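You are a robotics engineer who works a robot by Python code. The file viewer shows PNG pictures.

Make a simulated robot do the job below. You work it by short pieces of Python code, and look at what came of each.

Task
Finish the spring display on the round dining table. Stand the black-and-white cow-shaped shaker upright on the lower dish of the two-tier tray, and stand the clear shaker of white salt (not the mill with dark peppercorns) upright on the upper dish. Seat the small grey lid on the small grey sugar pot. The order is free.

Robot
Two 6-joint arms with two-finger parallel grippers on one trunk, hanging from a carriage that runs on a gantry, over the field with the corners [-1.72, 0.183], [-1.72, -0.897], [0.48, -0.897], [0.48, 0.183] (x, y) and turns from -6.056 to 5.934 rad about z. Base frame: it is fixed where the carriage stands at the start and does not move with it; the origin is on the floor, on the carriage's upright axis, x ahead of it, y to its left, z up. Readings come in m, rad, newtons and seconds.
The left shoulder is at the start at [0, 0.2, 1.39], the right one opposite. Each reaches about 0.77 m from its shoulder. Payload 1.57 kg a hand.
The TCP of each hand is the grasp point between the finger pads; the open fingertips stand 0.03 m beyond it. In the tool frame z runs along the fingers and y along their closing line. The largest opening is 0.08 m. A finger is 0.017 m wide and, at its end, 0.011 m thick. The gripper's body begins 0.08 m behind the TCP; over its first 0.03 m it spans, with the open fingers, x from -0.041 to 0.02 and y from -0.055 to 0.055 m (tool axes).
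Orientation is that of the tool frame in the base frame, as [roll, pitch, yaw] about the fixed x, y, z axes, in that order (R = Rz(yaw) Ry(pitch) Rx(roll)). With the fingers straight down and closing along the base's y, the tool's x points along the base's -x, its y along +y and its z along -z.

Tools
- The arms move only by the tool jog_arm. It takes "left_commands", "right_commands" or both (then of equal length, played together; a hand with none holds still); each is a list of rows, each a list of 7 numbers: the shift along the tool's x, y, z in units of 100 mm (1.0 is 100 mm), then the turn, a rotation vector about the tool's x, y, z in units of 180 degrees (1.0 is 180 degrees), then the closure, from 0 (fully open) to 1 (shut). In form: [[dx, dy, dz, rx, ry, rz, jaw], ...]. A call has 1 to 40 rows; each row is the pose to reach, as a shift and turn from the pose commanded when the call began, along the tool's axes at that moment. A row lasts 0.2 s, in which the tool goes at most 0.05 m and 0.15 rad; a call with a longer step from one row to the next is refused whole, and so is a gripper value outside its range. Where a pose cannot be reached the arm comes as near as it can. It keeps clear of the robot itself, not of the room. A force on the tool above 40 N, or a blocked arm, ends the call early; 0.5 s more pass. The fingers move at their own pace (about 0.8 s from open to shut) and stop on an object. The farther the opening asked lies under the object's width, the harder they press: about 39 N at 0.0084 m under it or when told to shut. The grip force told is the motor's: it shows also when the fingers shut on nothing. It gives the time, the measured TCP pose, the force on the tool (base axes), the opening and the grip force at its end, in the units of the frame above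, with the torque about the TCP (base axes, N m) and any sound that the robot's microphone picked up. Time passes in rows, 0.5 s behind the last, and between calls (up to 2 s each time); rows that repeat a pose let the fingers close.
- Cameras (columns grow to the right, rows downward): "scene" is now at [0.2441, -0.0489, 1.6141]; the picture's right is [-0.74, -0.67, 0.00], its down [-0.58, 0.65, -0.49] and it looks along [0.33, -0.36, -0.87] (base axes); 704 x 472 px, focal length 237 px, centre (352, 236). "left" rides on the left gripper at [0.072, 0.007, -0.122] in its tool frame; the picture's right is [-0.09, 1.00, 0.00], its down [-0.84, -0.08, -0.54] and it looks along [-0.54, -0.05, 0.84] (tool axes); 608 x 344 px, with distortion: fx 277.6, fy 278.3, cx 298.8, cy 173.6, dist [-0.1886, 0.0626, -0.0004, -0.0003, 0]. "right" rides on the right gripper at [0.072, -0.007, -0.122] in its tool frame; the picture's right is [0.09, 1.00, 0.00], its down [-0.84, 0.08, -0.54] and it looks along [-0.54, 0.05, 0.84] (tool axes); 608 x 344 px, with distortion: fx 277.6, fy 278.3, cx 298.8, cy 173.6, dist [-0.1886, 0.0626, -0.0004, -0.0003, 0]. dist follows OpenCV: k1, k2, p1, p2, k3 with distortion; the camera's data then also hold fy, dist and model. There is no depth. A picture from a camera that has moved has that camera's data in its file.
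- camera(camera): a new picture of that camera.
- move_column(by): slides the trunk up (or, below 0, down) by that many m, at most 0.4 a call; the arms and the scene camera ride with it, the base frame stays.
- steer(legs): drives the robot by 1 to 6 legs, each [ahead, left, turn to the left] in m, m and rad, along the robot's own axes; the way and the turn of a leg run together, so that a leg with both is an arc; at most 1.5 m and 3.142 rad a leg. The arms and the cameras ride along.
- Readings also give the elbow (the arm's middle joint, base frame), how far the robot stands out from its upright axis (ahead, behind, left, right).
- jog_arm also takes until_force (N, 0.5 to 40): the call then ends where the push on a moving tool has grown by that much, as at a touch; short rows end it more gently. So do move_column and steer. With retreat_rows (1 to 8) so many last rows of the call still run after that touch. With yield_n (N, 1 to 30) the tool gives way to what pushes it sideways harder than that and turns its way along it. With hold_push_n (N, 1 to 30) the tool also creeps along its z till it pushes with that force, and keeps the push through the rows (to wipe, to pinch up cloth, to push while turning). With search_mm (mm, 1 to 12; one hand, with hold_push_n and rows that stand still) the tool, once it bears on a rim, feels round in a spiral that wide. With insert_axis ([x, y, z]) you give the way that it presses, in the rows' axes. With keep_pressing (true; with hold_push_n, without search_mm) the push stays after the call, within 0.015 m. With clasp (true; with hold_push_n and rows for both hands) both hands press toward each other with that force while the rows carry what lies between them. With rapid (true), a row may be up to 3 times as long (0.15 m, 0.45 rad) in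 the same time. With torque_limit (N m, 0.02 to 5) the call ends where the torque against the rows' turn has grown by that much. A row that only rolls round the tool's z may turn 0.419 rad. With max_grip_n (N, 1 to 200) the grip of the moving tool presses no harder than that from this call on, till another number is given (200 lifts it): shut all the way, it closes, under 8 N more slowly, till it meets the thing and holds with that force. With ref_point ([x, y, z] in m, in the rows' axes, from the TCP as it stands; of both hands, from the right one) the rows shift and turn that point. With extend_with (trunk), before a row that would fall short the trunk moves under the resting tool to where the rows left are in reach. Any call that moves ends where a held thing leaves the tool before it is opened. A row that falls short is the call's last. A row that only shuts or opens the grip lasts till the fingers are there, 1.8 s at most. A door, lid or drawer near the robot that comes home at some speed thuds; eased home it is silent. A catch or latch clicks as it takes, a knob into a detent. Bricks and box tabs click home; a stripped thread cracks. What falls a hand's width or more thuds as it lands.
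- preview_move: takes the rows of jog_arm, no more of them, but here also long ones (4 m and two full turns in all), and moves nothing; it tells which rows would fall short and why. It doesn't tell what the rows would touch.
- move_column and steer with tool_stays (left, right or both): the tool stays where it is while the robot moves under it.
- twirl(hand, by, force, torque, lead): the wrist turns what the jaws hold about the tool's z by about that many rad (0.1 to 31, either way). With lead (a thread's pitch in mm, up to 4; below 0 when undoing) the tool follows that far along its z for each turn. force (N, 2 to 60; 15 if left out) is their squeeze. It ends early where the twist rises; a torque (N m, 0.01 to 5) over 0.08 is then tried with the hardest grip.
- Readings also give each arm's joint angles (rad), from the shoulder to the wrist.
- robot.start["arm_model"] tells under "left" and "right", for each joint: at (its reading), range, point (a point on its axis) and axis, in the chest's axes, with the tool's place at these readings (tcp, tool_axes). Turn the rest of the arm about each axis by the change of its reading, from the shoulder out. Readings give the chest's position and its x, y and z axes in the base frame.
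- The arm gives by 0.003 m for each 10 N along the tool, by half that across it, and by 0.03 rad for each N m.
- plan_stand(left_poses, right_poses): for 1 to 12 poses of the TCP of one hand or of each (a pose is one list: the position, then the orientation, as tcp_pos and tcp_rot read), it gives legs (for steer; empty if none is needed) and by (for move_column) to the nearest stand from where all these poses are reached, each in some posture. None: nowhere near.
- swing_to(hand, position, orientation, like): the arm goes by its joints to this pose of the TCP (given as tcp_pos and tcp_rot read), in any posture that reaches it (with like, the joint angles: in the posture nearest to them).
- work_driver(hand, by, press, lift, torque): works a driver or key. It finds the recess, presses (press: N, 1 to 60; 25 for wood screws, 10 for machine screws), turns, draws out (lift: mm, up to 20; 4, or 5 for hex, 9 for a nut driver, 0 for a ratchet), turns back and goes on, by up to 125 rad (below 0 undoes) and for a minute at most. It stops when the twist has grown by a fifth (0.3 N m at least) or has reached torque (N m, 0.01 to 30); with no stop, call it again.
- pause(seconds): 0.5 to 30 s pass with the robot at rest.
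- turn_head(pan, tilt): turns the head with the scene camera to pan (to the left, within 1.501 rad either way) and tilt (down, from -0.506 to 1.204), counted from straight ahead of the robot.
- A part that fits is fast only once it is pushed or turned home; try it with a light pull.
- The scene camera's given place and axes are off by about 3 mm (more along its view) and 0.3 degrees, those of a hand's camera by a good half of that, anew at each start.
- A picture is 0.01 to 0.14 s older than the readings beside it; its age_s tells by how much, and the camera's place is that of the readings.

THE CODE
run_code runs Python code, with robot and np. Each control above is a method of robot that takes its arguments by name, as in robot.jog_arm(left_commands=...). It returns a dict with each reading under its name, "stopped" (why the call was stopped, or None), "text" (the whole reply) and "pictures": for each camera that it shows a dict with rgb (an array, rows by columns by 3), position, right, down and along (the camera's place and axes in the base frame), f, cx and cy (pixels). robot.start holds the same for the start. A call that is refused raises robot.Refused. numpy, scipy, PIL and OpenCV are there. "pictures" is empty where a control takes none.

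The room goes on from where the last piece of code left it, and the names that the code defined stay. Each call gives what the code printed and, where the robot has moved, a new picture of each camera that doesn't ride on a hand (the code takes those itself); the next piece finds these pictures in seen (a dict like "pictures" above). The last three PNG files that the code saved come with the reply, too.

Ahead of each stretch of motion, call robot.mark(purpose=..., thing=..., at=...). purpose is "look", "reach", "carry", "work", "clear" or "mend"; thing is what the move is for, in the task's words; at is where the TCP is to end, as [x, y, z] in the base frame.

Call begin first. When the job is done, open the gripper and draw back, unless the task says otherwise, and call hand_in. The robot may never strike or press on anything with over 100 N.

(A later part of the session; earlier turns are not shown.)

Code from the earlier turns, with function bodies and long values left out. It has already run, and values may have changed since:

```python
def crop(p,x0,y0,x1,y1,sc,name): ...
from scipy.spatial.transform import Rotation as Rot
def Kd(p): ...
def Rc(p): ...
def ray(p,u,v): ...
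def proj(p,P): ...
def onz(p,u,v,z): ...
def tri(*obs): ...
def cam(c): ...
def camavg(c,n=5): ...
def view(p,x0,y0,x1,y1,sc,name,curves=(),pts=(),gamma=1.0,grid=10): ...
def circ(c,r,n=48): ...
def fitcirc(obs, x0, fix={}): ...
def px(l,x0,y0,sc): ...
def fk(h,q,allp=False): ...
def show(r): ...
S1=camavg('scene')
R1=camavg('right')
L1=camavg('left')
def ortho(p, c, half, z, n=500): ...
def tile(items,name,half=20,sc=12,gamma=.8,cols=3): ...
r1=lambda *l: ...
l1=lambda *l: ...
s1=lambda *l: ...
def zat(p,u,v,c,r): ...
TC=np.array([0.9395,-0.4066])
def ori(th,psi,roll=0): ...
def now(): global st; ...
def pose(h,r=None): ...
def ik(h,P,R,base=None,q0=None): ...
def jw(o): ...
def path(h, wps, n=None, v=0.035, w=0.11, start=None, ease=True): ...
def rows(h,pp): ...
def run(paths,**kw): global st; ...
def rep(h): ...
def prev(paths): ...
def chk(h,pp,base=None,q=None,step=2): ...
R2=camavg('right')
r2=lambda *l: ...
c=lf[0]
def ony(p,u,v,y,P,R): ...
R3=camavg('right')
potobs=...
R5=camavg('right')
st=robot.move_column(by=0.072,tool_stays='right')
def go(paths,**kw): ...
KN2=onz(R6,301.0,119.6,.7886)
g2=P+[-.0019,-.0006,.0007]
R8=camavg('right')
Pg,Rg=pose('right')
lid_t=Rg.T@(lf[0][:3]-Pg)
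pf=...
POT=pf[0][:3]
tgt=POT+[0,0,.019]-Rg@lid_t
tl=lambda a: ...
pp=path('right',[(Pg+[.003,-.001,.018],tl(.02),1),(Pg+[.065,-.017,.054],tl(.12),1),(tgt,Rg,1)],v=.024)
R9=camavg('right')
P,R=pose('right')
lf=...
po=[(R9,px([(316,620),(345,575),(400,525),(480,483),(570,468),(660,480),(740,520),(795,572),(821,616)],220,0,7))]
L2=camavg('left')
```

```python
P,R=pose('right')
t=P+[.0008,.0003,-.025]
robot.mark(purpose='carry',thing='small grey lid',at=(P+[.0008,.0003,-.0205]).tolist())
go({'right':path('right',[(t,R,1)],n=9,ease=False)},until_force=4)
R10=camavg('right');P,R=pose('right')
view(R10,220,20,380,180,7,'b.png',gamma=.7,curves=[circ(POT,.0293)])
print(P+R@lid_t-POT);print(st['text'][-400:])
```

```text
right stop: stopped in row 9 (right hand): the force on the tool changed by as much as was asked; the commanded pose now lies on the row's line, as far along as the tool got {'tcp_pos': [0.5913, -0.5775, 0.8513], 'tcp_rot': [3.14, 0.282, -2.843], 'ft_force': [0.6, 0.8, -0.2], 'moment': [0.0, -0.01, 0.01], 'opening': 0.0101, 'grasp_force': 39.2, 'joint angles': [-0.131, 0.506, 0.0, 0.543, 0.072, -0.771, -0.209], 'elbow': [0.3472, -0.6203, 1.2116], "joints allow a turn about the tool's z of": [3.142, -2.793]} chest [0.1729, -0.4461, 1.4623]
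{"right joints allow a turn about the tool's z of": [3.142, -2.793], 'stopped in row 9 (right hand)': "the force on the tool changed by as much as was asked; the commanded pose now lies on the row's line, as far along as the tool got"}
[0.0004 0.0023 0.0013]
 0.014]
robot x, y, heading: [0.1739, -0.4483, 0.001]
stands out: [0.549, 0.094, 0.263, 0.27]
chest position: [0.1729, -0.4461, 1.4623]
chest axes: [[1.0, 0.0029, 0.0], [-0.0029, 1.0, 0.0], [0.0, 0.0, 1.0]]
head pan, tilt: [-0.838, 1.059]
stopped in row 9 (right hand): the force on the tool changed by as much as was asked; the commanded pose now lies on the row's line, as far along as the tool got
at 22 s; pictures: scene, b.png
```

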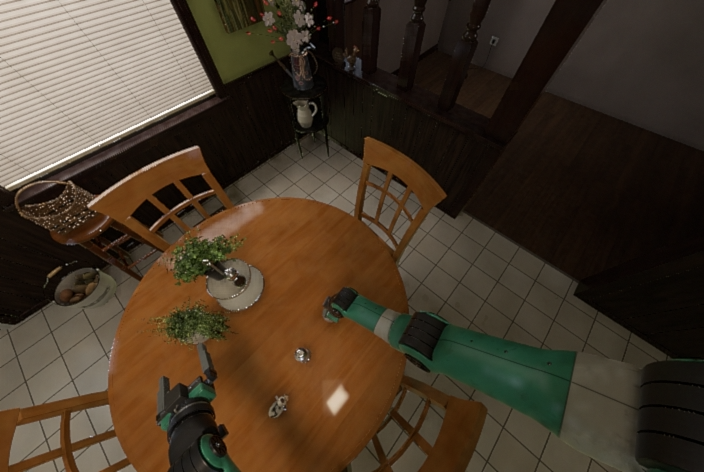

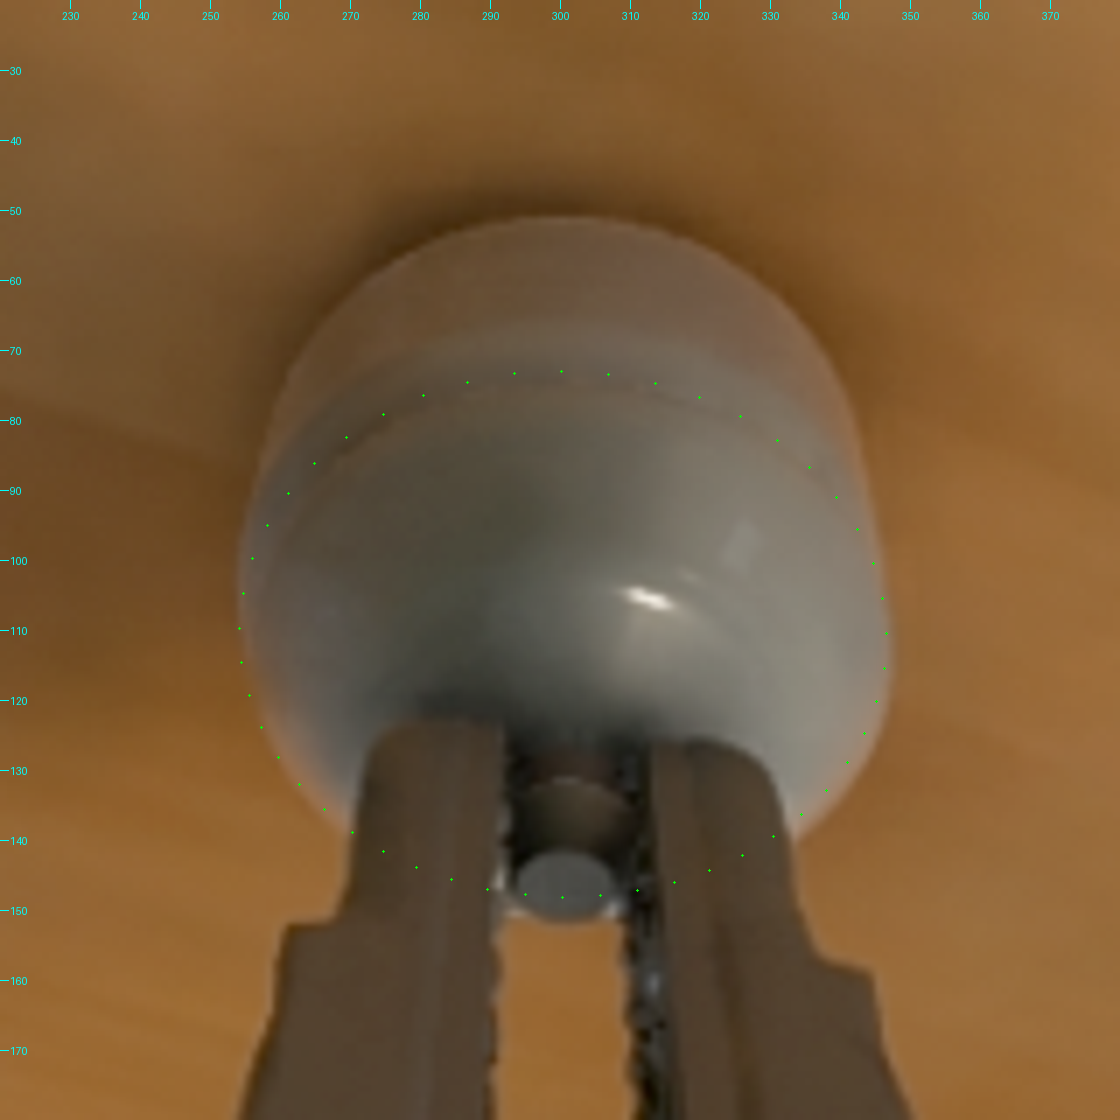

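```python
robot.mark(purpose='work',thing='small grey lid',at=(P+[0,-.001,-.001]).tolist())
t=P+[.0003,-.001,-.005]
go({'right':path('right',[(t,R,1)],n=4,ease=False)},until_force=12)
R11=camavg('right');P,R=pose('right')
view(R11,220,20,380,180,7,'b.png',gamma=.7,curves=[circ(POT,.0293)])
print(P+R@lid_t-POT);print(st['text'][-300:])
```

```text
right stop: stopped in row 4 (right hand): the force on the tool changed by as much as was asked; the commanded pose now lies on the row's line, as far along as the tool got {'tcp_pos': [0.5942, -0.5782, 0.851], 'tcp_rot': [3.141, 0.282, -2.843], 'ft_force': [0.4, 0.2, 1.6], 'moment': [-0.03, -0.07, 0.0], 'opening': 0.0101, 'grasp_force': 39.1, 'joint angles': [-0.129, 0.518, 0.0, 0.515, 0.072, -0.756, -0.213], 'elbow': [0.3522, -0.6218, 1.2152], "joints allow a turn about the tool's z of": [3.142, -2.793]} chest [0.173, -0.4461, 1.4622]
{"right joints allow a turn about the tool's z of": [3.142, -2.793], 'stopped in row 4 (right hand)': "the force on the tool changed by as much as was asked; the commanded pose now lies on the row's line, as far along as the tool got"}
[0.0033 0.0016 0.0009]
on: [0.173, -0.4461, 1.4622]
chest axes: [[1.0, 0.0029, 0.0001], [-0.0029, 1.0, 0.0], [-0.0001, 0.0, 1.0]]
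head pan, tilt: [-0.838, 1.059]
stopped in row 4 (right hand): the force on the tool changed by as much as was asked; the commanded pose now lies on the row's line, as far along as the tool got
at 24 s; pictures: scene, b.png
```

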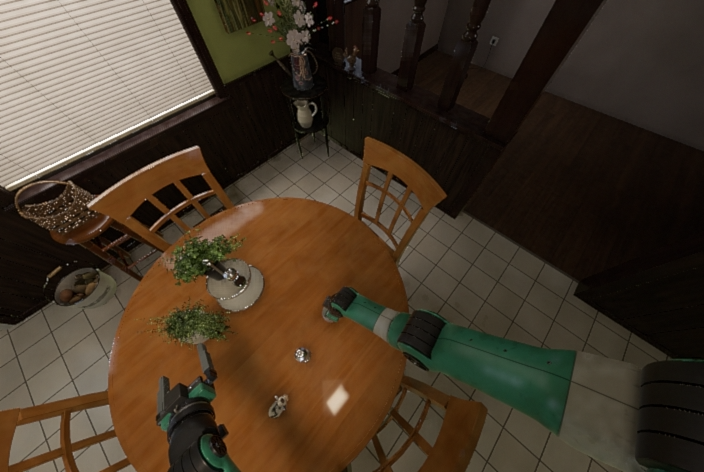

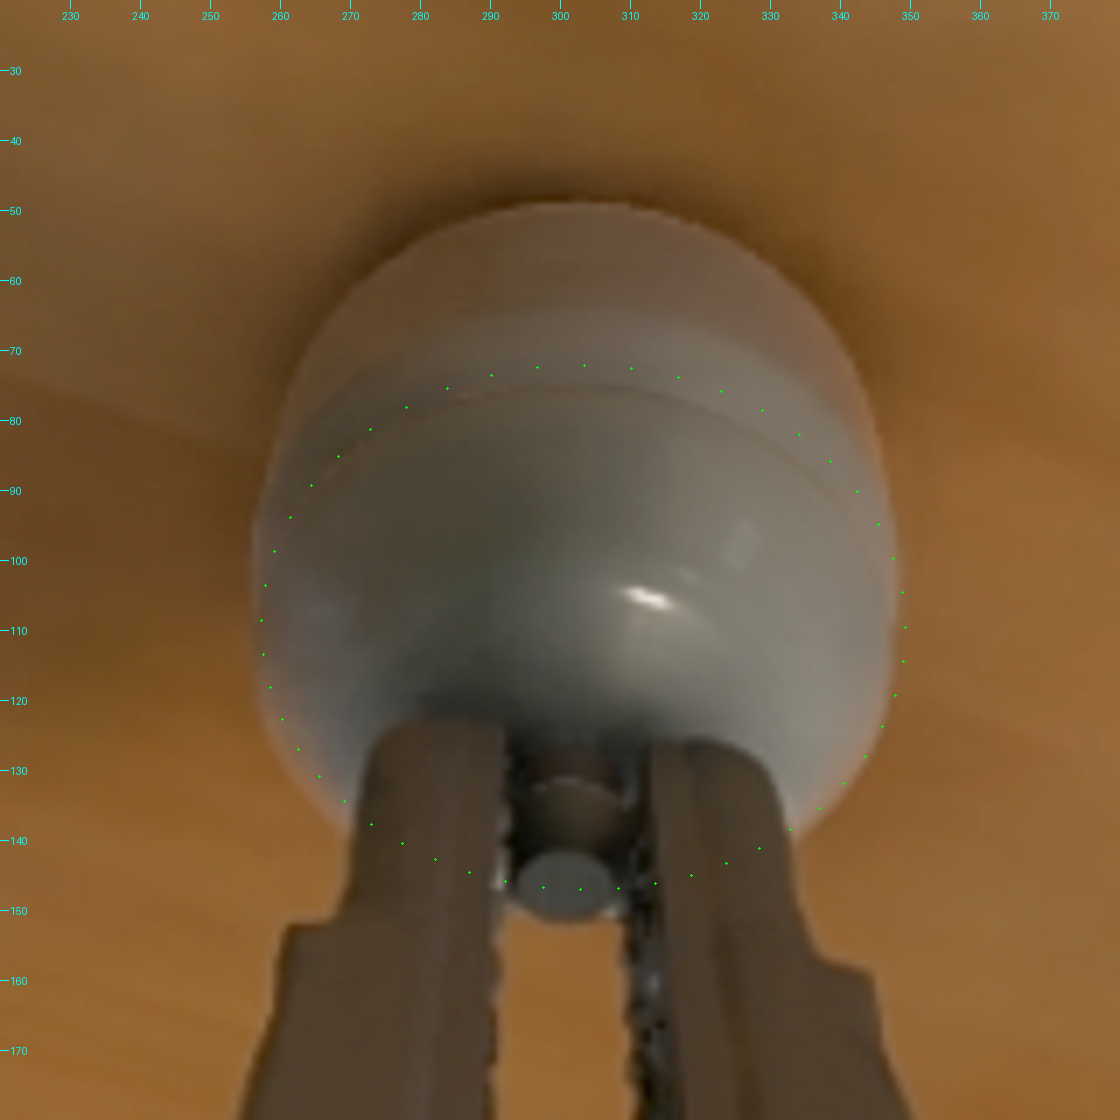

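```python
r3=lambda *l:px(l,435,181,10); s1c=lambda *l:px(l,251,389,12)
print('snout',tri((R3,*r3((260,468))[0]),(S1,*s1c((342,113))[0])))
print('ear white',tri((R3,*r3((208,610))[0]),(S1,*s1c((213,122))[0])))
print('head',tri((R3,*r3((335,535))[0]),(S1,*s1c((296,185))[0])))
print('body',tri((R3,*r3((455,405))[0]),(S1,*s1c((220,283))[0])))
print('horn',zat(R3,*r3((412,685))[0],np.array([.514,-.285]),0),zat(R3,*r3((308,692))[0],np.array([.528,-.285]),0))
SALT=np.array([.5666,-.4159])
for v in (218,330,625,695,760): print('salt z',v,zat(R2,200+1030/7,140+v/7,SALT,.0205)[1])
print('plant top',tri((R1,551,137),(L1,295,106)))
print('vase leaves',[onz(S1,u,v,.98).round(3) for u,v in [(172,274),(190,266),(160,270),(212,248),(236,226)]])
print('far chair',onz(S1,366,124,.965),onz(S1,452,183,.965))
def t(name,h,P,R,base):
    q,e,pts=ik(h,P,R,base,q0=[0,.1,0,1.3,0,-.7,0]);print(name,np.round(P,3),q.round(2),round(e,4),'elb',pts[3].round(2))
A=[.173,-.446,1.462,0.003];B=[.464,-.076,1.462,-.75];B2=[.464,-.076,1.345,-.75];C=[.47,-.45,1.345,.5]
Rs=ori(.76,-.38);Rp=ori(.76,-1.05)
t('salt pick','left',np.r_[SALT,.832]-Rs[:,2]*.016,Rs,A)
t('salt lift','left',np.r_[SALT,.832+.13]-Rs[:,2]*.016,Rs,A)
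t('salt over','left',np.r_[.915,-.3676,.832+.13]-Rp[:,2]*.016,Rp,B)
t('salt place','left',np.r_[.915,-.3676,.832+.104]-Rp[:,2]*.016,Rp,B)
Rk=ori(.95,-1.5);Rq=ori(.95,-.2)
t('cow pre','left',np.r_[.519,-.26,.793]-Rk[:,2]*.08,Rk,B2)
t('cow pick','left',np.r_[.519,-.26,.793]-Rk[:,2]*.015,Rk,B2)
t('cow place','left',np.r_[.89,-.422,.797]-Rq[:,2]*.015,Rq,C)
t('park','right',np.r_[.55,-.81,1.05],ori(1.0,-.4),A)
```

```text
snout (array([ 0.5194, -0.3015,  0.8017]), [0.0012, 0.0012])
ear white (array([ 0.5403, -0.2844,  0.8139]), [0.0008, 0.0008])
head (array([ 0.5173, -0.2885,  0.8089]), [0.0009, 0.0009])
body (array([ 0.5178, -0.2597,  0.7902]), [0.0006, 0.0006])
horn [ 0.5134 -0.2848  0.827 ] [ 0.5279 -0.2846  0.8258]
salt z 218 [ 0.5493 -0.4269  0.7594]
salt z 330 [ 0.5496 -0.4269  0.7804]
salt z 625 [ 0.5495 -0.427   0.832 ]
salt z 695 [ 0.5497 -0.4268  0.8435]
salt z 760 [ 0.5499 -0.4266  0.854 ]
plant top (array([ 0.897 , -0.2509,  0.9474]), [0.0139, 0.0139])
vase leaves [array([ 0.948, -0.327,  0.98 ]), array([ 0.933, -0.373,  0.98 ]), array([ 0.985, -0.31 ,  0.98 ]), array([ 0.937, -0.447,  0.98 ]), array([ 0.949, -0.54 ,  0.98 ])]
far chair [ 0.985  -1.2097  0.965 ] [ 0.542  -1.1659  0.965 ]
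salt pick [ 0.556 -0.412  0.844] [-0.43  0.2   0.    0.75 -0.16 -0.19  0.19] 0.0 elb [ 0.26 -0.28  1.17]
salt lift [ 0.556 -0.412  0.974] [-0.43 -0.02  0.    1.64 -0.04 -0.86  0.06] 0.0 elb [ 0.2  -0.26  1.16]
salt over [ 0.91  -0.358  0.974] [-0.15  0.38  0.    1.09  0.15 -0.72 -0.22] 0.0 elb [ 0.69 -0.04  1.19]
salt place [ 0.91  -0.358  0.948] [-0.15  0.42  0.    0.91  0.19 -0.58 -0.26] 0.0 elb [ 0.7  -0.05  1.2 ]
cow pre [ 0.514 -0.195  0.84 ] [-1.69 -0.42  0.    1.77 -0.96 -0.94  1.38] 0.0 elb [0.67 0.13 1.05]
cow pick [ 0.518 -0.248  0.802] [-1.43 -0.26  0.    1.48 -0.99 -0.66  1.32] 0.0 elb [0.63 0.11 1.04]
cow place [ 0.878 -0.42   0.806] [-0.82  0.42  0.    0.63 -0.76 -0.14  0.83] 0.0 elb [ 0.52 -0.32  1.08]
park [ 0.55 -0.81  1.05] [ 0.43 -0.16  0.    1.93  0.03 -0.77 -0.03] 0.0 elb [ 0.16 -0.64  1.16]
at 24 s; pictures: none, as the robot has not moved
```

```python
P,R=pose('right');park=np.array([.55,-.81,1.05])
robot.mark(purpose='clear',thing='small grey lid',at=park.tolist())
j=jw(.04)
pr=[(P,R,j)]+[(a,b,j) for a,b,_ in path('right',[(P+[-.004,-.002,.03],ori(.40,.28),j),([.57,-.66,.97],ori(.78,-.02),j),(park,ori(1.0,-.4),j)],v=.035,w=.105)]
go({'right':pr})
gs=np.r_[SALT,.837]-Rs[:,2]*.014
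pre=gs-Rs[:,2]*.065;print(pre)
pl=path('left',[([.56,-.34,.975],ori(.87,-.25),0),(pre,Rs,0)])
chk('left',pl)
robot.mark(purpose='reach',thing='clear shaker of white salt',at=gs.tolist())
go({'left':pl})
L3=camavg('left')
view(L3,0,0,608,344,2,'a.png',grid=50,gamma=.8)
view(L3,220,0,380,160,7,'b.png',gamma=.7,curves=[circ([*SALT,.759],.021),circ([*SALT,.8435],.021)])
```

```text
right stop: None {'tcp_pos': [0.5497, -0.8113, 1.0496], 'tcp_rot': [3.141, 0.991, 2.742], 'ft_force': [-0.3, 0.4, 0.8], 'moment': [-0.02, -0.05, -0.02], 'opening': 0.0401, 'grasp_force': 0.0, 'joint angles': [0.429, -0.157, 0.0, 1.93, 0.035, -0.782, -0.04], 'elbow': [0.1632, -0.6409, 1.161], "joints allow a turn about the tool's z of": [2.967, -2.967]} chest [0.1729, -0.4461, 1.4623]
{"right joints allow a turn about the tool's z of": [2.967, -2.967]}
[ 0.5161 -0.3957  0.8943]
[ 0.679 -0.251  1.079] [-0.01  0.17  0.    1.68  0.01 -0.86 -0.01] 0.0 elb [ 0.26 -0.25  1.17] j5 [ 0.34 -0.25  1.16] j6 [ 0.49 -0.25  1.2 ]
[ 0.64  -0.275  1.054] [-0.05  0.05  0.    1.75  0.04 -0.83 -0.05] 0.0 elb [ 0.22 -0.25  1.16] j5 [ 0.3  -0.25  1.15] j6 [ 0.46 -0.26  1.18]
[ 0.595 -0.309  1.015] [-0.13 -0.07  0.    1.76  0.05 -0.77 -0.06] 0.0 elb [ 0.18 -0.25  1.16] j5 [ 0.26 -0.26  1.13] j6 [ 0.42 -0.28  1.15]
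[ 0.555 -0.345  0.969] [-0.25 -0.14  0.    1.67  0.02 -0.67 -0.03] 0.0 elb [ 0.16 -0.24  1.16] j5 [ 0.24 -0.26  1.12] j6 [ 0.39 -0.3   1.12]
[ 0.529 -0.376  0.924] [-0.36 -0.13  0.    1.51 -0.03 -0.58  0.04] 0.0 elb [ 0.17 -0.24  1.16] j5 [ 0.23 -0.27  1.11] j6 [ 0.38 -0.32  1.08]
[ 0.516 -0.396  0.894] [-0.43 -0.09  0.    1.37 -0.07 -0.52  0.1 ] 0.0 elb [ 0.18 -0.25  1.16] j5 [ 0.23 -0.27  1.1 ] j6 [ 0.37 -0.34  1.06]
left stop: None {'tcp_pos': [0.5158, -0.3953, 0.8947], 'tcp_rot': [-3.139, 0.758, 2.765], 'ft_force': [-0.1, -0.3, 0.7], 'moment': [-0.02, 0.03, 0.0], 'opening': 0.0799, 'grasp_force': 0.2, 'joint angles': [-0.433, -0.091, 0.0, 1.365, -0.07, -0.518, 0.099], 'elbow': [0.1764, -0.2526, 1.1581], "joints allow a turn about the tool's z of": [3.142, -2.793]} chest [0.1728, -0.4461, 1.4623]
{"left joints allow a turn about the tool's z of": [3.142, -2.793]}
at 31 s; pictures: scene, a.png, b.png
```

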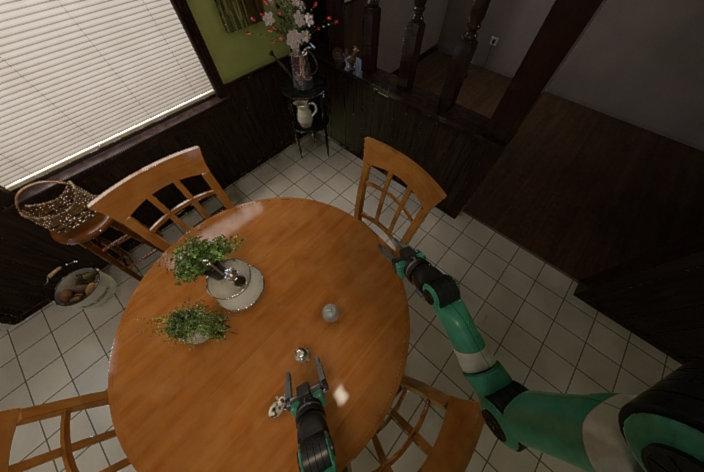

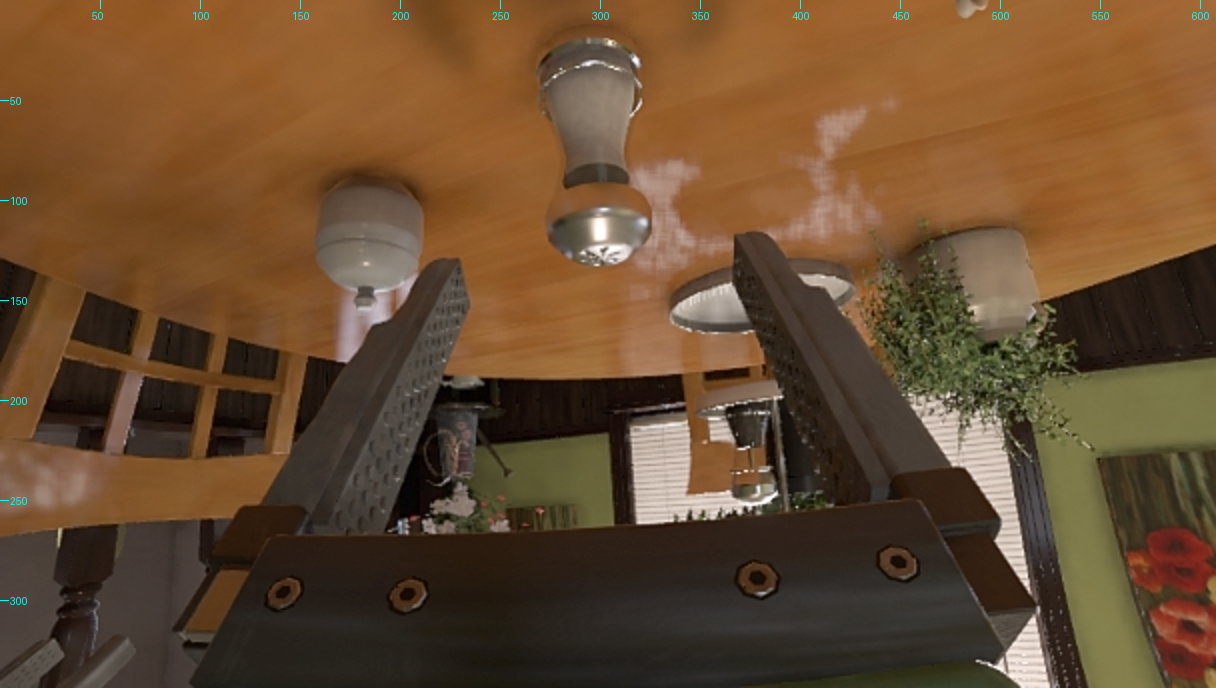

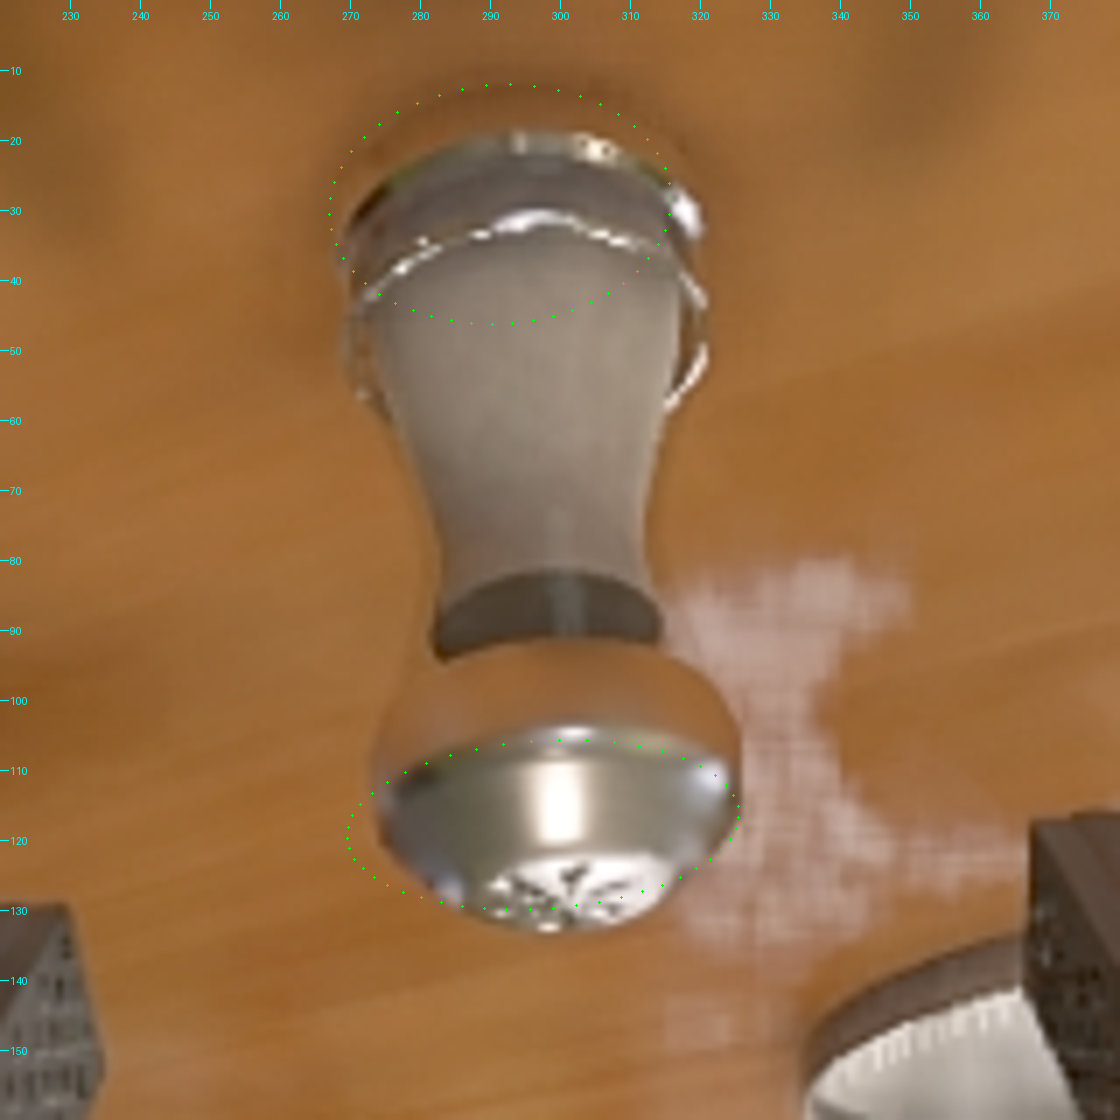

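```python
cp=zat(L3,299.6,109,SALT,0);print(cp)
gs=np.r_[cp[:2],.8355]-Rs@np.array([.001,0,.014])
pl=path('left',[(gs,Rs,jw(.06))],n=6);pl+=[(gs,Rs,1.)]
go({'left':pl})
L4=camavg('left')
view(L4,200,0,400,200,5,'b.png',gamma=.7,curves=[circ([*cp[:2],.759],.021),circ([*cp[:2],.8425],.02)])
```

```text
[ 0.5675 -0.4141  0.8353]
left stop: None {'tcp_pos': [0.5599, -0.4109, 0.8449], 'tcp_rot': [3.135, 0.764, 2.75], 'ft_force': [-0.6, -0.8, 0.2], 'moment': [0.04, 0.0, 0.0], 'opening': 0.0395, 'grasp_force': 38.6, 'joint angles': [-0.41, 0.209, 0.0, 0.73, -0.103, -0.175, 0.113], 'elbow': [0.2559, -0.2844, 1.1706], "joints allow a turn about the tool's z of": [3.142, -2.967]} chest [0.1729, -0.4461, 1.4623]
{"left joints allow a turn about the tool's z of": [3.142, -2.967]}
at 33 s; pictures: scene, b.png
```

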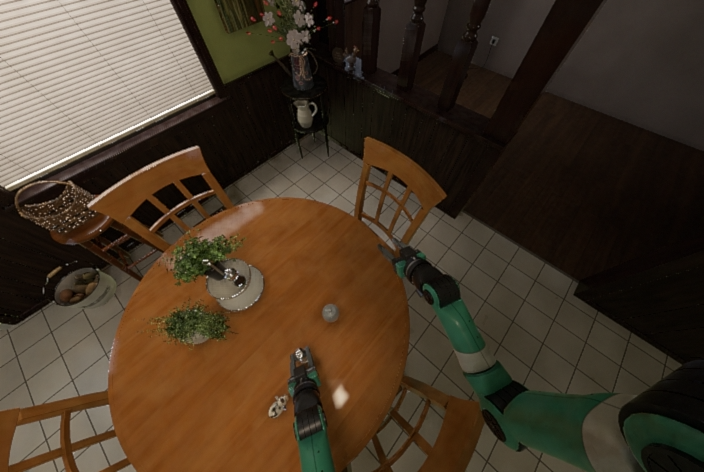

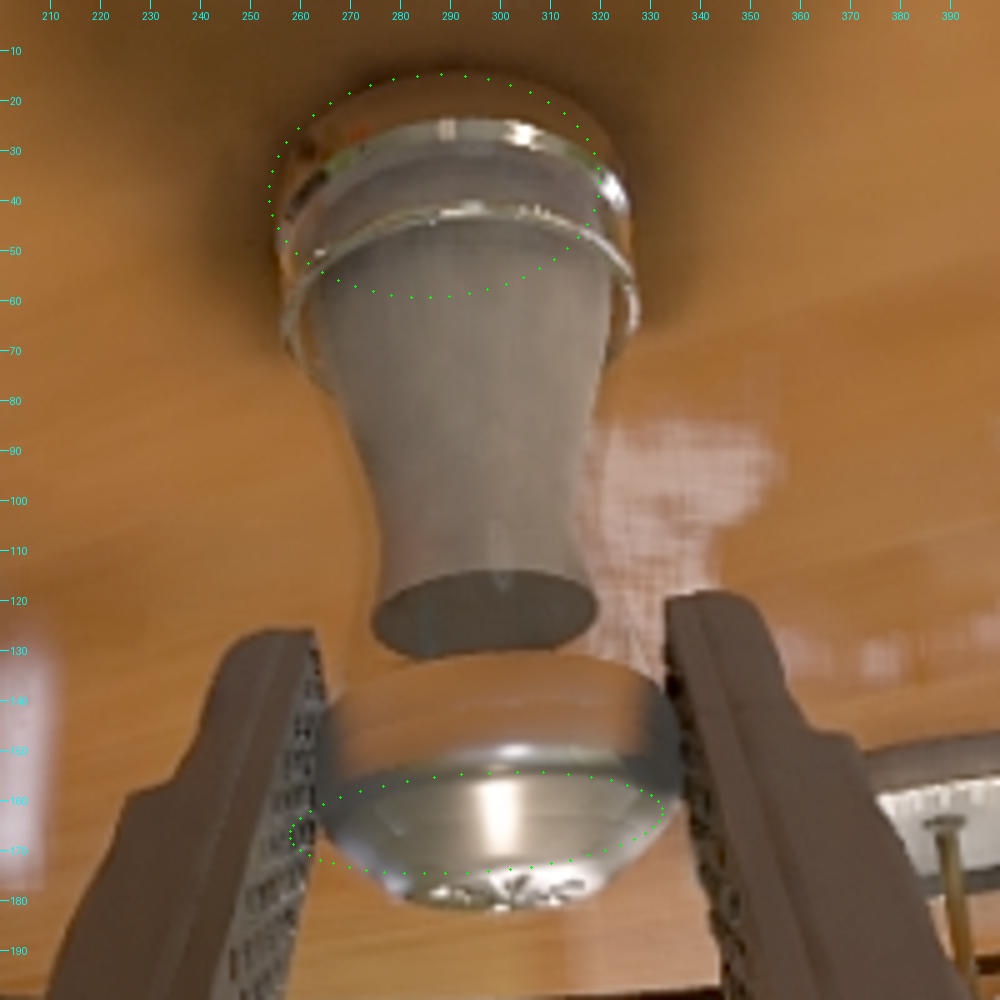

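```python
Pg,Rg=pose('left')
salt_t=Rg.T@(np.r_[cp[:2],.759]-Pg);salt_t[1]=Rg[2,1]*(-.0765);print(salt_t)
def leg(T):
    C=np.array(st['chest position']);ax=np.array(st['chest axes'])[0];h=np.arctan2(ax[1],ax[0]);th=T[3]-h
    d=np.array([[np.cos(h),np.sin(h)],[-np.sin(h),np.cos(h)]])@(np.array(T[:2])-C[:2])
    V=lambda t:np.array([[np.sin(t),np.cos(t)-1],[1-np.cos(t),np.sin(t)]])/t
    l=np.linalg.solve(V(th),d)
    for f in (.25,.5,.75,1):
        c=C[:2]+np.array([[np.cos(h),-np.sin(h)],[np.sin(h),np.cos(h)]])@V(th*f)@(l*f);Rz=Rot.from_euler('z',th*f).as_matrix()
        print(c.round(3),[(k,(Rz@(np.array(st[k])-C)+np.r_[c,C[2]]).round(3).tolist()) for k in('left_tcp_pos','left_elbow','right_tcp_pos','right_elbow')])
    return [float(l[0]),float(l[1]),float(th)]
SP=np.r_[TC+.046*np.array([np.cos(np.radians(123)),np.sin(np.radians(123))]),.862]
robot.mark(purpose='carry',thing='clear shaker of white salt',at=(SP-Rp@salt_t).tolist())
go({'left':path('left',[(Pg+[0,0,.135],Rg,1)],v=.03)})
assert st['left_opening']>.035
l=leg(B);print(l)
st=robot.steer(legs=[l]);rep('left')
L5=camavg('left');S5=camavg('scene')
cv=[circ([*TC,.874],.0765),circ(SP,.0215),circ([.9,-.427,.862],.021)]
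view(L5,0,0,608,344,2,'a.png',grid=50,gamma=.8,curves=cv)
c0=proj(S5,SP)[0].astype(int);view(S5,c0[0]-50,c0[1]-50,c0[0]+50,c0[1]+50,9,'b.png',curves=cv,gamma=.8)
```

```text
[ 0.0535 -0.0004  0.0677]
left stop: None {'tcp_pos': [0.5584, -0.4103, 0.9803], 'tcp_rot': [3.136, 0.764, 2.751], 'ft_force': [-0.1, -0.3, -0.5], 'moment': [-0.02, 0.07, 0.01], 'opening': 0.0395, 'grasp_force': 39.2, 'joint angles': [-0.414, -0.021, 0.0, 1.663, -0.024, -0.88, 0.03], 'elbow': [0.1957, -0.2599, 1.1589], "joints allow a turn about the tool's z of": [2.967, -2.967]} chest [0.1728, -0.4461, 1.4623]
{"left joints allow a turn about the tool's z of": [2.967, -2.967]}
[ 0.218 -0.334] [('left_tcp_pos', [0.603, -0.371, 0.98]), ('left_elbow', [0.275, -0.156, 1.159]), ('right_tcp_pos', [0.52, -0.764, 1.049]), ('right_elbow', [0.169, -0.523, 1.16])]
[ 0.283 -0.233] [('left_tcp_pos', [0.655, -0.342, 0.98]), ('left_elbow', [0.373, -0.069, 1.159]), ('right_tcp_pos', [0.499, -0.711, 1.049]), ('right_elbow', [0.2, -0.41, 1.16])]
[ 0.366 -0.146] [('left_tcp_pos', [0.711, -0.322, 0.98]), ('left_elbow', [0.485, -0.001, 1.159]), ('right_tcp_pos', [0.489, -0.656, 1.049]), ('right_elbow', [0.252, -0.304, 1.16])]
[ 0.464 -0.076] [('left_tcp_pos', [0.77, -0.314, 0.98]), ('left_elbow', [0.608, 0.044, 1.159]), ('right_tcp_pos', [0.489, -0.6, 1.049]), ('right_elbow', [0.322, -0.21, 1.16])]
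[0.13932777675918226, 0.4616698404633745, -0.7528999918703744]
left stop: None {'tcp_pos': [0.7749, -0.3008, 0.9797], 'tcp_rot': [3.137, 0.766, 2.002], 'ft_force': [1.0, -0.8, -0.9], 'moment': [0.03, 0.01, 0.03], 'opening': 0.0395, 'grasp_force': 39.0, 'joint angles': [-0.412, -0.019, 0.0, 1.662, -0.024, -0.878, 0.03], 'elbow': [0.614, 0.054, 1.1613]} chest [0.4664, -0.0643, 1.4625]
at 38 s; pictures: scene, a.png, b.png
```

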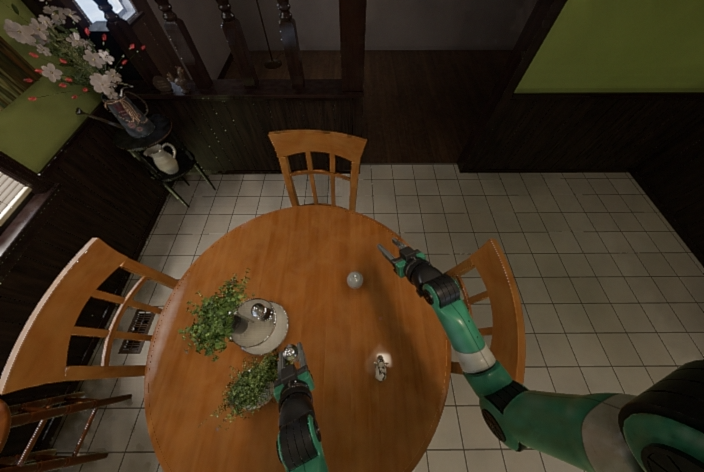

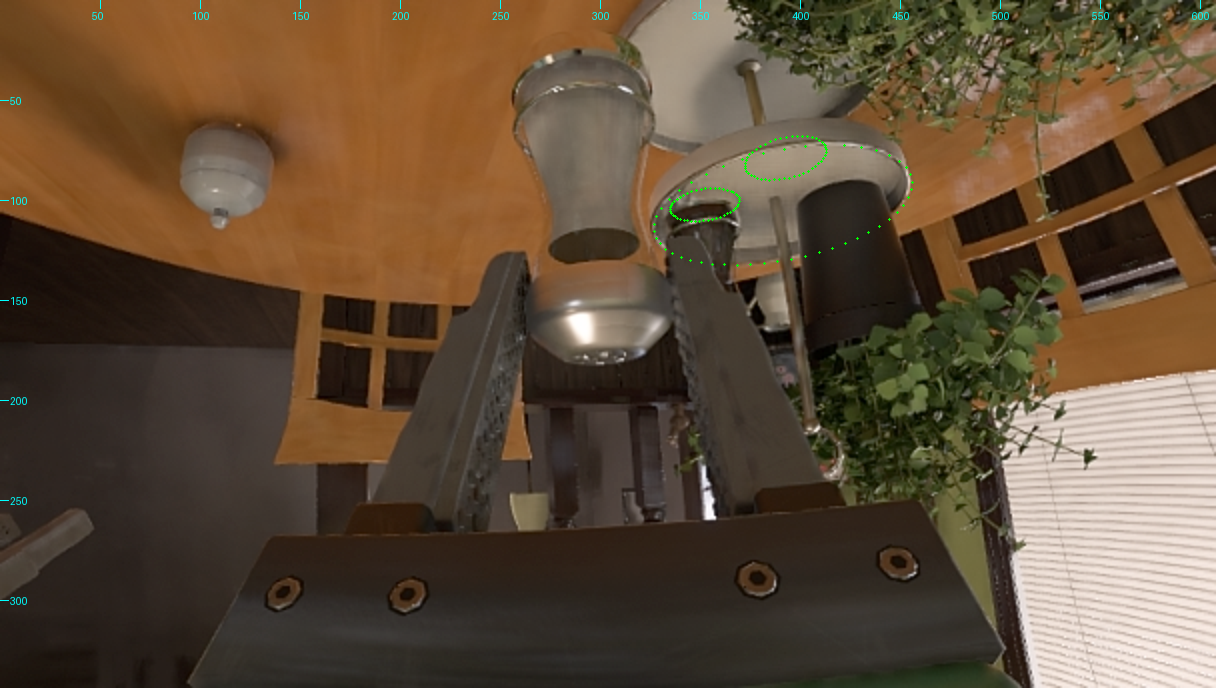

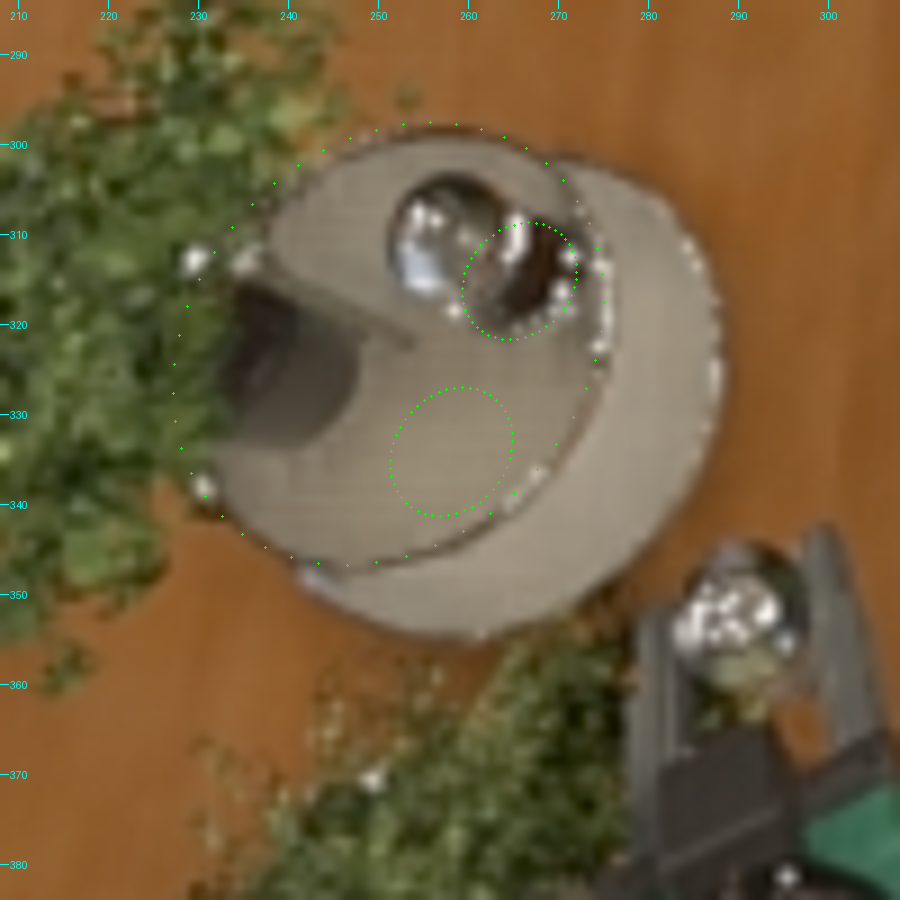

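```python
print(c0)
ob=[(S5,px([(612,320),(560,190),(450,131),(330,160),(205,490),(340,569),(470,533),(570,440)],c0[0]-50,c0[1]-50,9)),
    (L5,px([(652,222),(700,170),(760,146),(830,138),(890,152),(910,185),(890,216),(745,262)],0,0,2))]
for o in ([ob[0]],[ob[1]]):print(fitcirc(o,[*TC,.874,.0765],{2:.874,3:.0765}))
print(tri((L5,387.5,99),(S5,c0[0]-50+412/9,c0[1]-50+343/9)))
TCb=np.array([.9372,-.4045])
SP=np.r_[TCb+.045*np.array([np.cos(np.radians(125)),np.sin(np.radians(125))]),.862]
P,R=pose('left');Rp=Rot.from_euler('z',.14).as_matrix()@R
tp=SP-Rp@salt_t;print(SP,tp)
f=np.r_[Rp[:2,2]/np.linalg.norm(Rp[:2,2]),0]
pl=path('left',[(np.r_[(tp-.045*f)[:2]+[-.008,-.004],P[2]],Rp,1),(tp+[0,0,.024],Rp,1)],v=.022)
chk('left',pl)
robot.mark(purpose='carry',thing='clear shaker of white salt',at=tp.tolist())
go({'left':pl})
L6=camavg('left');S6=camavg('scene')
cv=[circ([*TCb,.874],.0765),circ(SP,.0215)]
view(L6,0,0,608,344,2,'a.png',grid=50,gamma=.8,curves=cv)
view(S6,c0[0]-50,c0[1]-50,c0[0]+50,c0[1]+50,9,'b.png',curves=cv,gamma=.8)
```

```text
[258 334]
(array([ 0.9373, -0.4043,  0.874 ,  0.0765]), 0.45)
(array([ 0.9347, -0.4028,  0.874 ,  0.0765]), 0.64)
(array([ 0.9359, -0.4049,  0.8625]), [0.0003, 0.0003])
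[ 0.9114 -0.3676  0.862 ] [ 0.9069 -0.3605  0.9479]
[ 0.785 -0.301  0.98 ] [-0.39 -0.    0.    1.64 -0.02 -0.87  0.02] 0.0 elb [0.62 0.05 1.16] j5 [ 0.65 -0.02  1.13] j6 [ 0.72 -0.16  1.14]
[ 0.821 -0.306  0.98 ] [-0.32  0.07  0.    1.56 -0.01 -0.86  0.02] 0.0 elb [0.63 0.04 1.16] j5 [ 0.67 -0.03  1.13] j6 [ 0.74 -0.17  1.14]
[ 0.861 -0.32   0.98 ] [-0.26  0.18  0.    1.41 -0.   -0.82 -0.  ] 0.0 elb [0.65 0.01 1.17] j5 [ 0.69 -0.05  1.14] j6 [ 0.78 -0.19  1.14]
[ 0.892 -0.341  0.977] [-0.22  0.31  0.    1.21  0.03 -0.76 -0.05] 0.0 elb [ 0.67 -0.02  1.18] j5 [ 0.71 -0.08  1.15] j6 [ 0.81 -0.21  1.14]
[ 0.907 -0.361  0.972] [-0.21  0.42  0.    1.01  0.04 -0.67 -0.06] 0.0 elb [ 0.69 -0.04  1.2 ] j5 [ 0.73 -0.1   1.16] j6 [ 0.82 -0.23  1.13]
left stop: None {'tcp_pos': [0.9071, -0.3595, 0.9716], 'tcp_rot': [3.136, 0.767, 2.142], 'ft_force': [-0.5, -0.8, -1.3], 'moment': [0.04, -0.02, 0.03], 'opening': 0.0395, 'grasp_force': 39.0, 'joint angles': [-0.213, 0.417, 0.0, 1.012, 0.038, -0.665, -0.061], 'elbow': [0.6906, -0.0432, 1.1989], "joints allow a turn about the tool's z of": [2.967, -2.967]} chest [0.4668, -0.0641, 1.4625]
{"left joints allow a turn about the tool's z of": [2.967, -2.967]}
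at 40 s; pictures: scene, a.png, b.png
```

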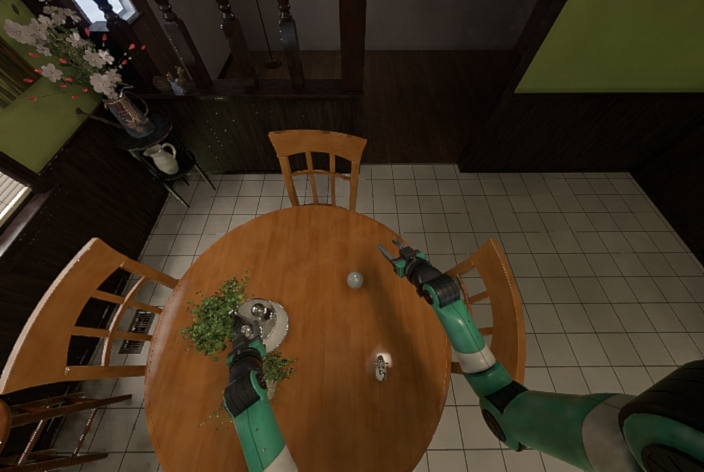

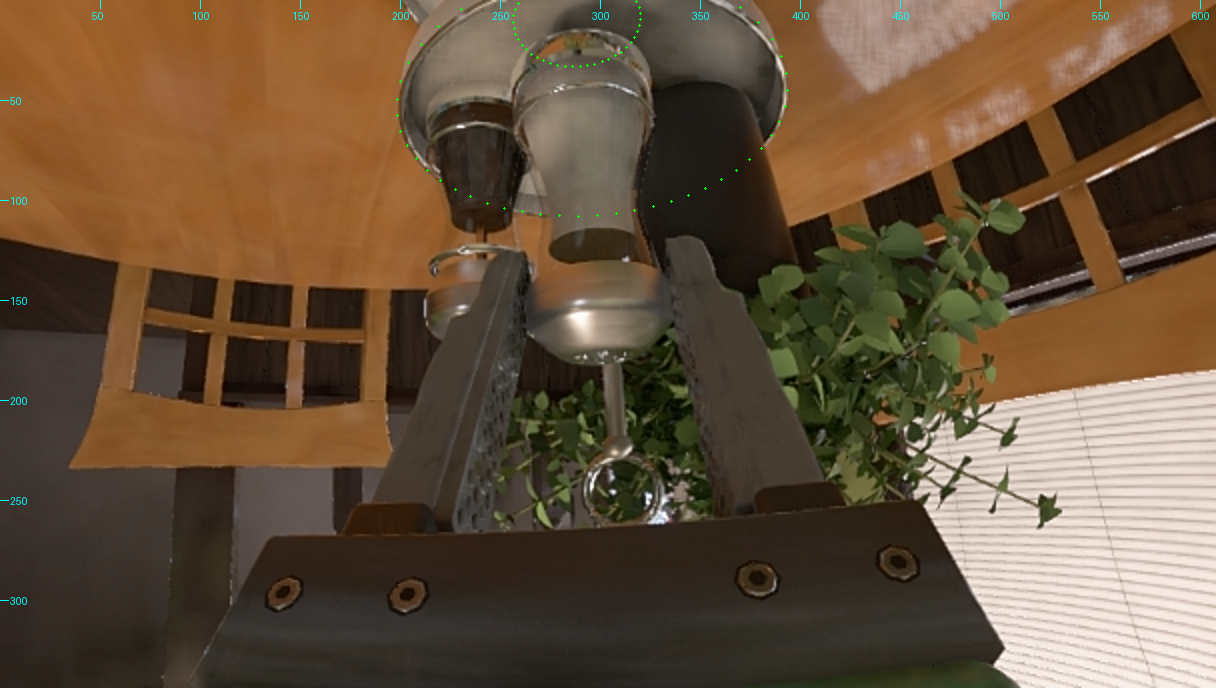

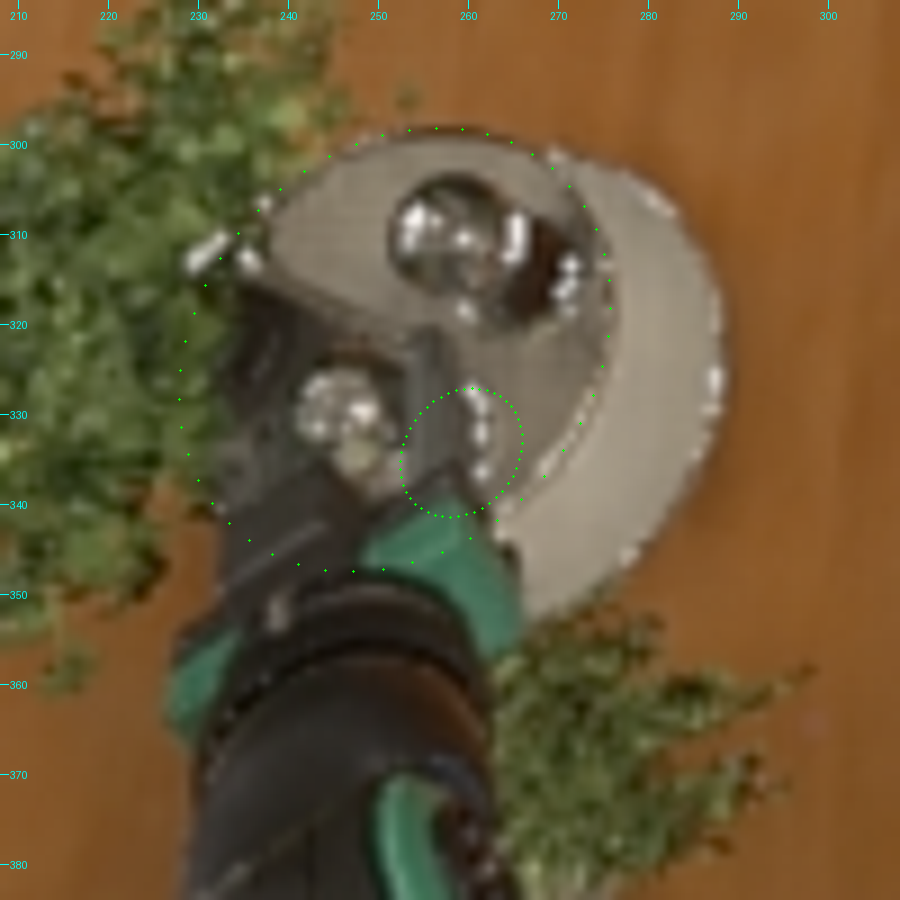

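```python
P,R=pose('left')
t_=np.r_[(tp+.001*f)[:2],tp[2]-.003]
pl=path('left',[(t_,R,1)],n=9)
go({'left':pl},until_force=2.5)
L7=camavg('left');P,R=pose('left');print(P+R@salt_t)
view(L7,0,0,608,344,2,'a.png',grid=50,gamma=.8,curves=cv)
```

```text
left stop: stopped in row 9 (left hand): the force on the tool changed by as much as was asked; the commanded pose now lies on the row's line, as far along as the tool got {'tcp_pos': [0.906, -0.3619, 0.9496], 'tcp_rot': [3.133, 0.769, 2.14], 'ft_force': [0.6, 0.7, 0.2], 'moment': [0.01, -0.07, 0.0], 'opening': 0.0395, 'grasp_force': 38.5, 'joint angles': [-0.218, 0.463, 0.0, 0.836, 0.038, -0.531, -0.061], 'elbow': [0.6959, -0.0533, 1.207], "joints allow a turn about the tool's z of": [2.967, -2.967]} chest [0.4669, -0.0642, 1.4625]
{"left joints allow a turn about the tool's z of": [2.967, -2.967], 'stopped in row 9 (left hand)': "the force on the tool changed by as much as was asked; the commanded pose now lies on the row's line, as far along as the tool got"}
[ 0.9108 -0.3691  0.8637]
at 43 s; pictures: scene, a.png
```

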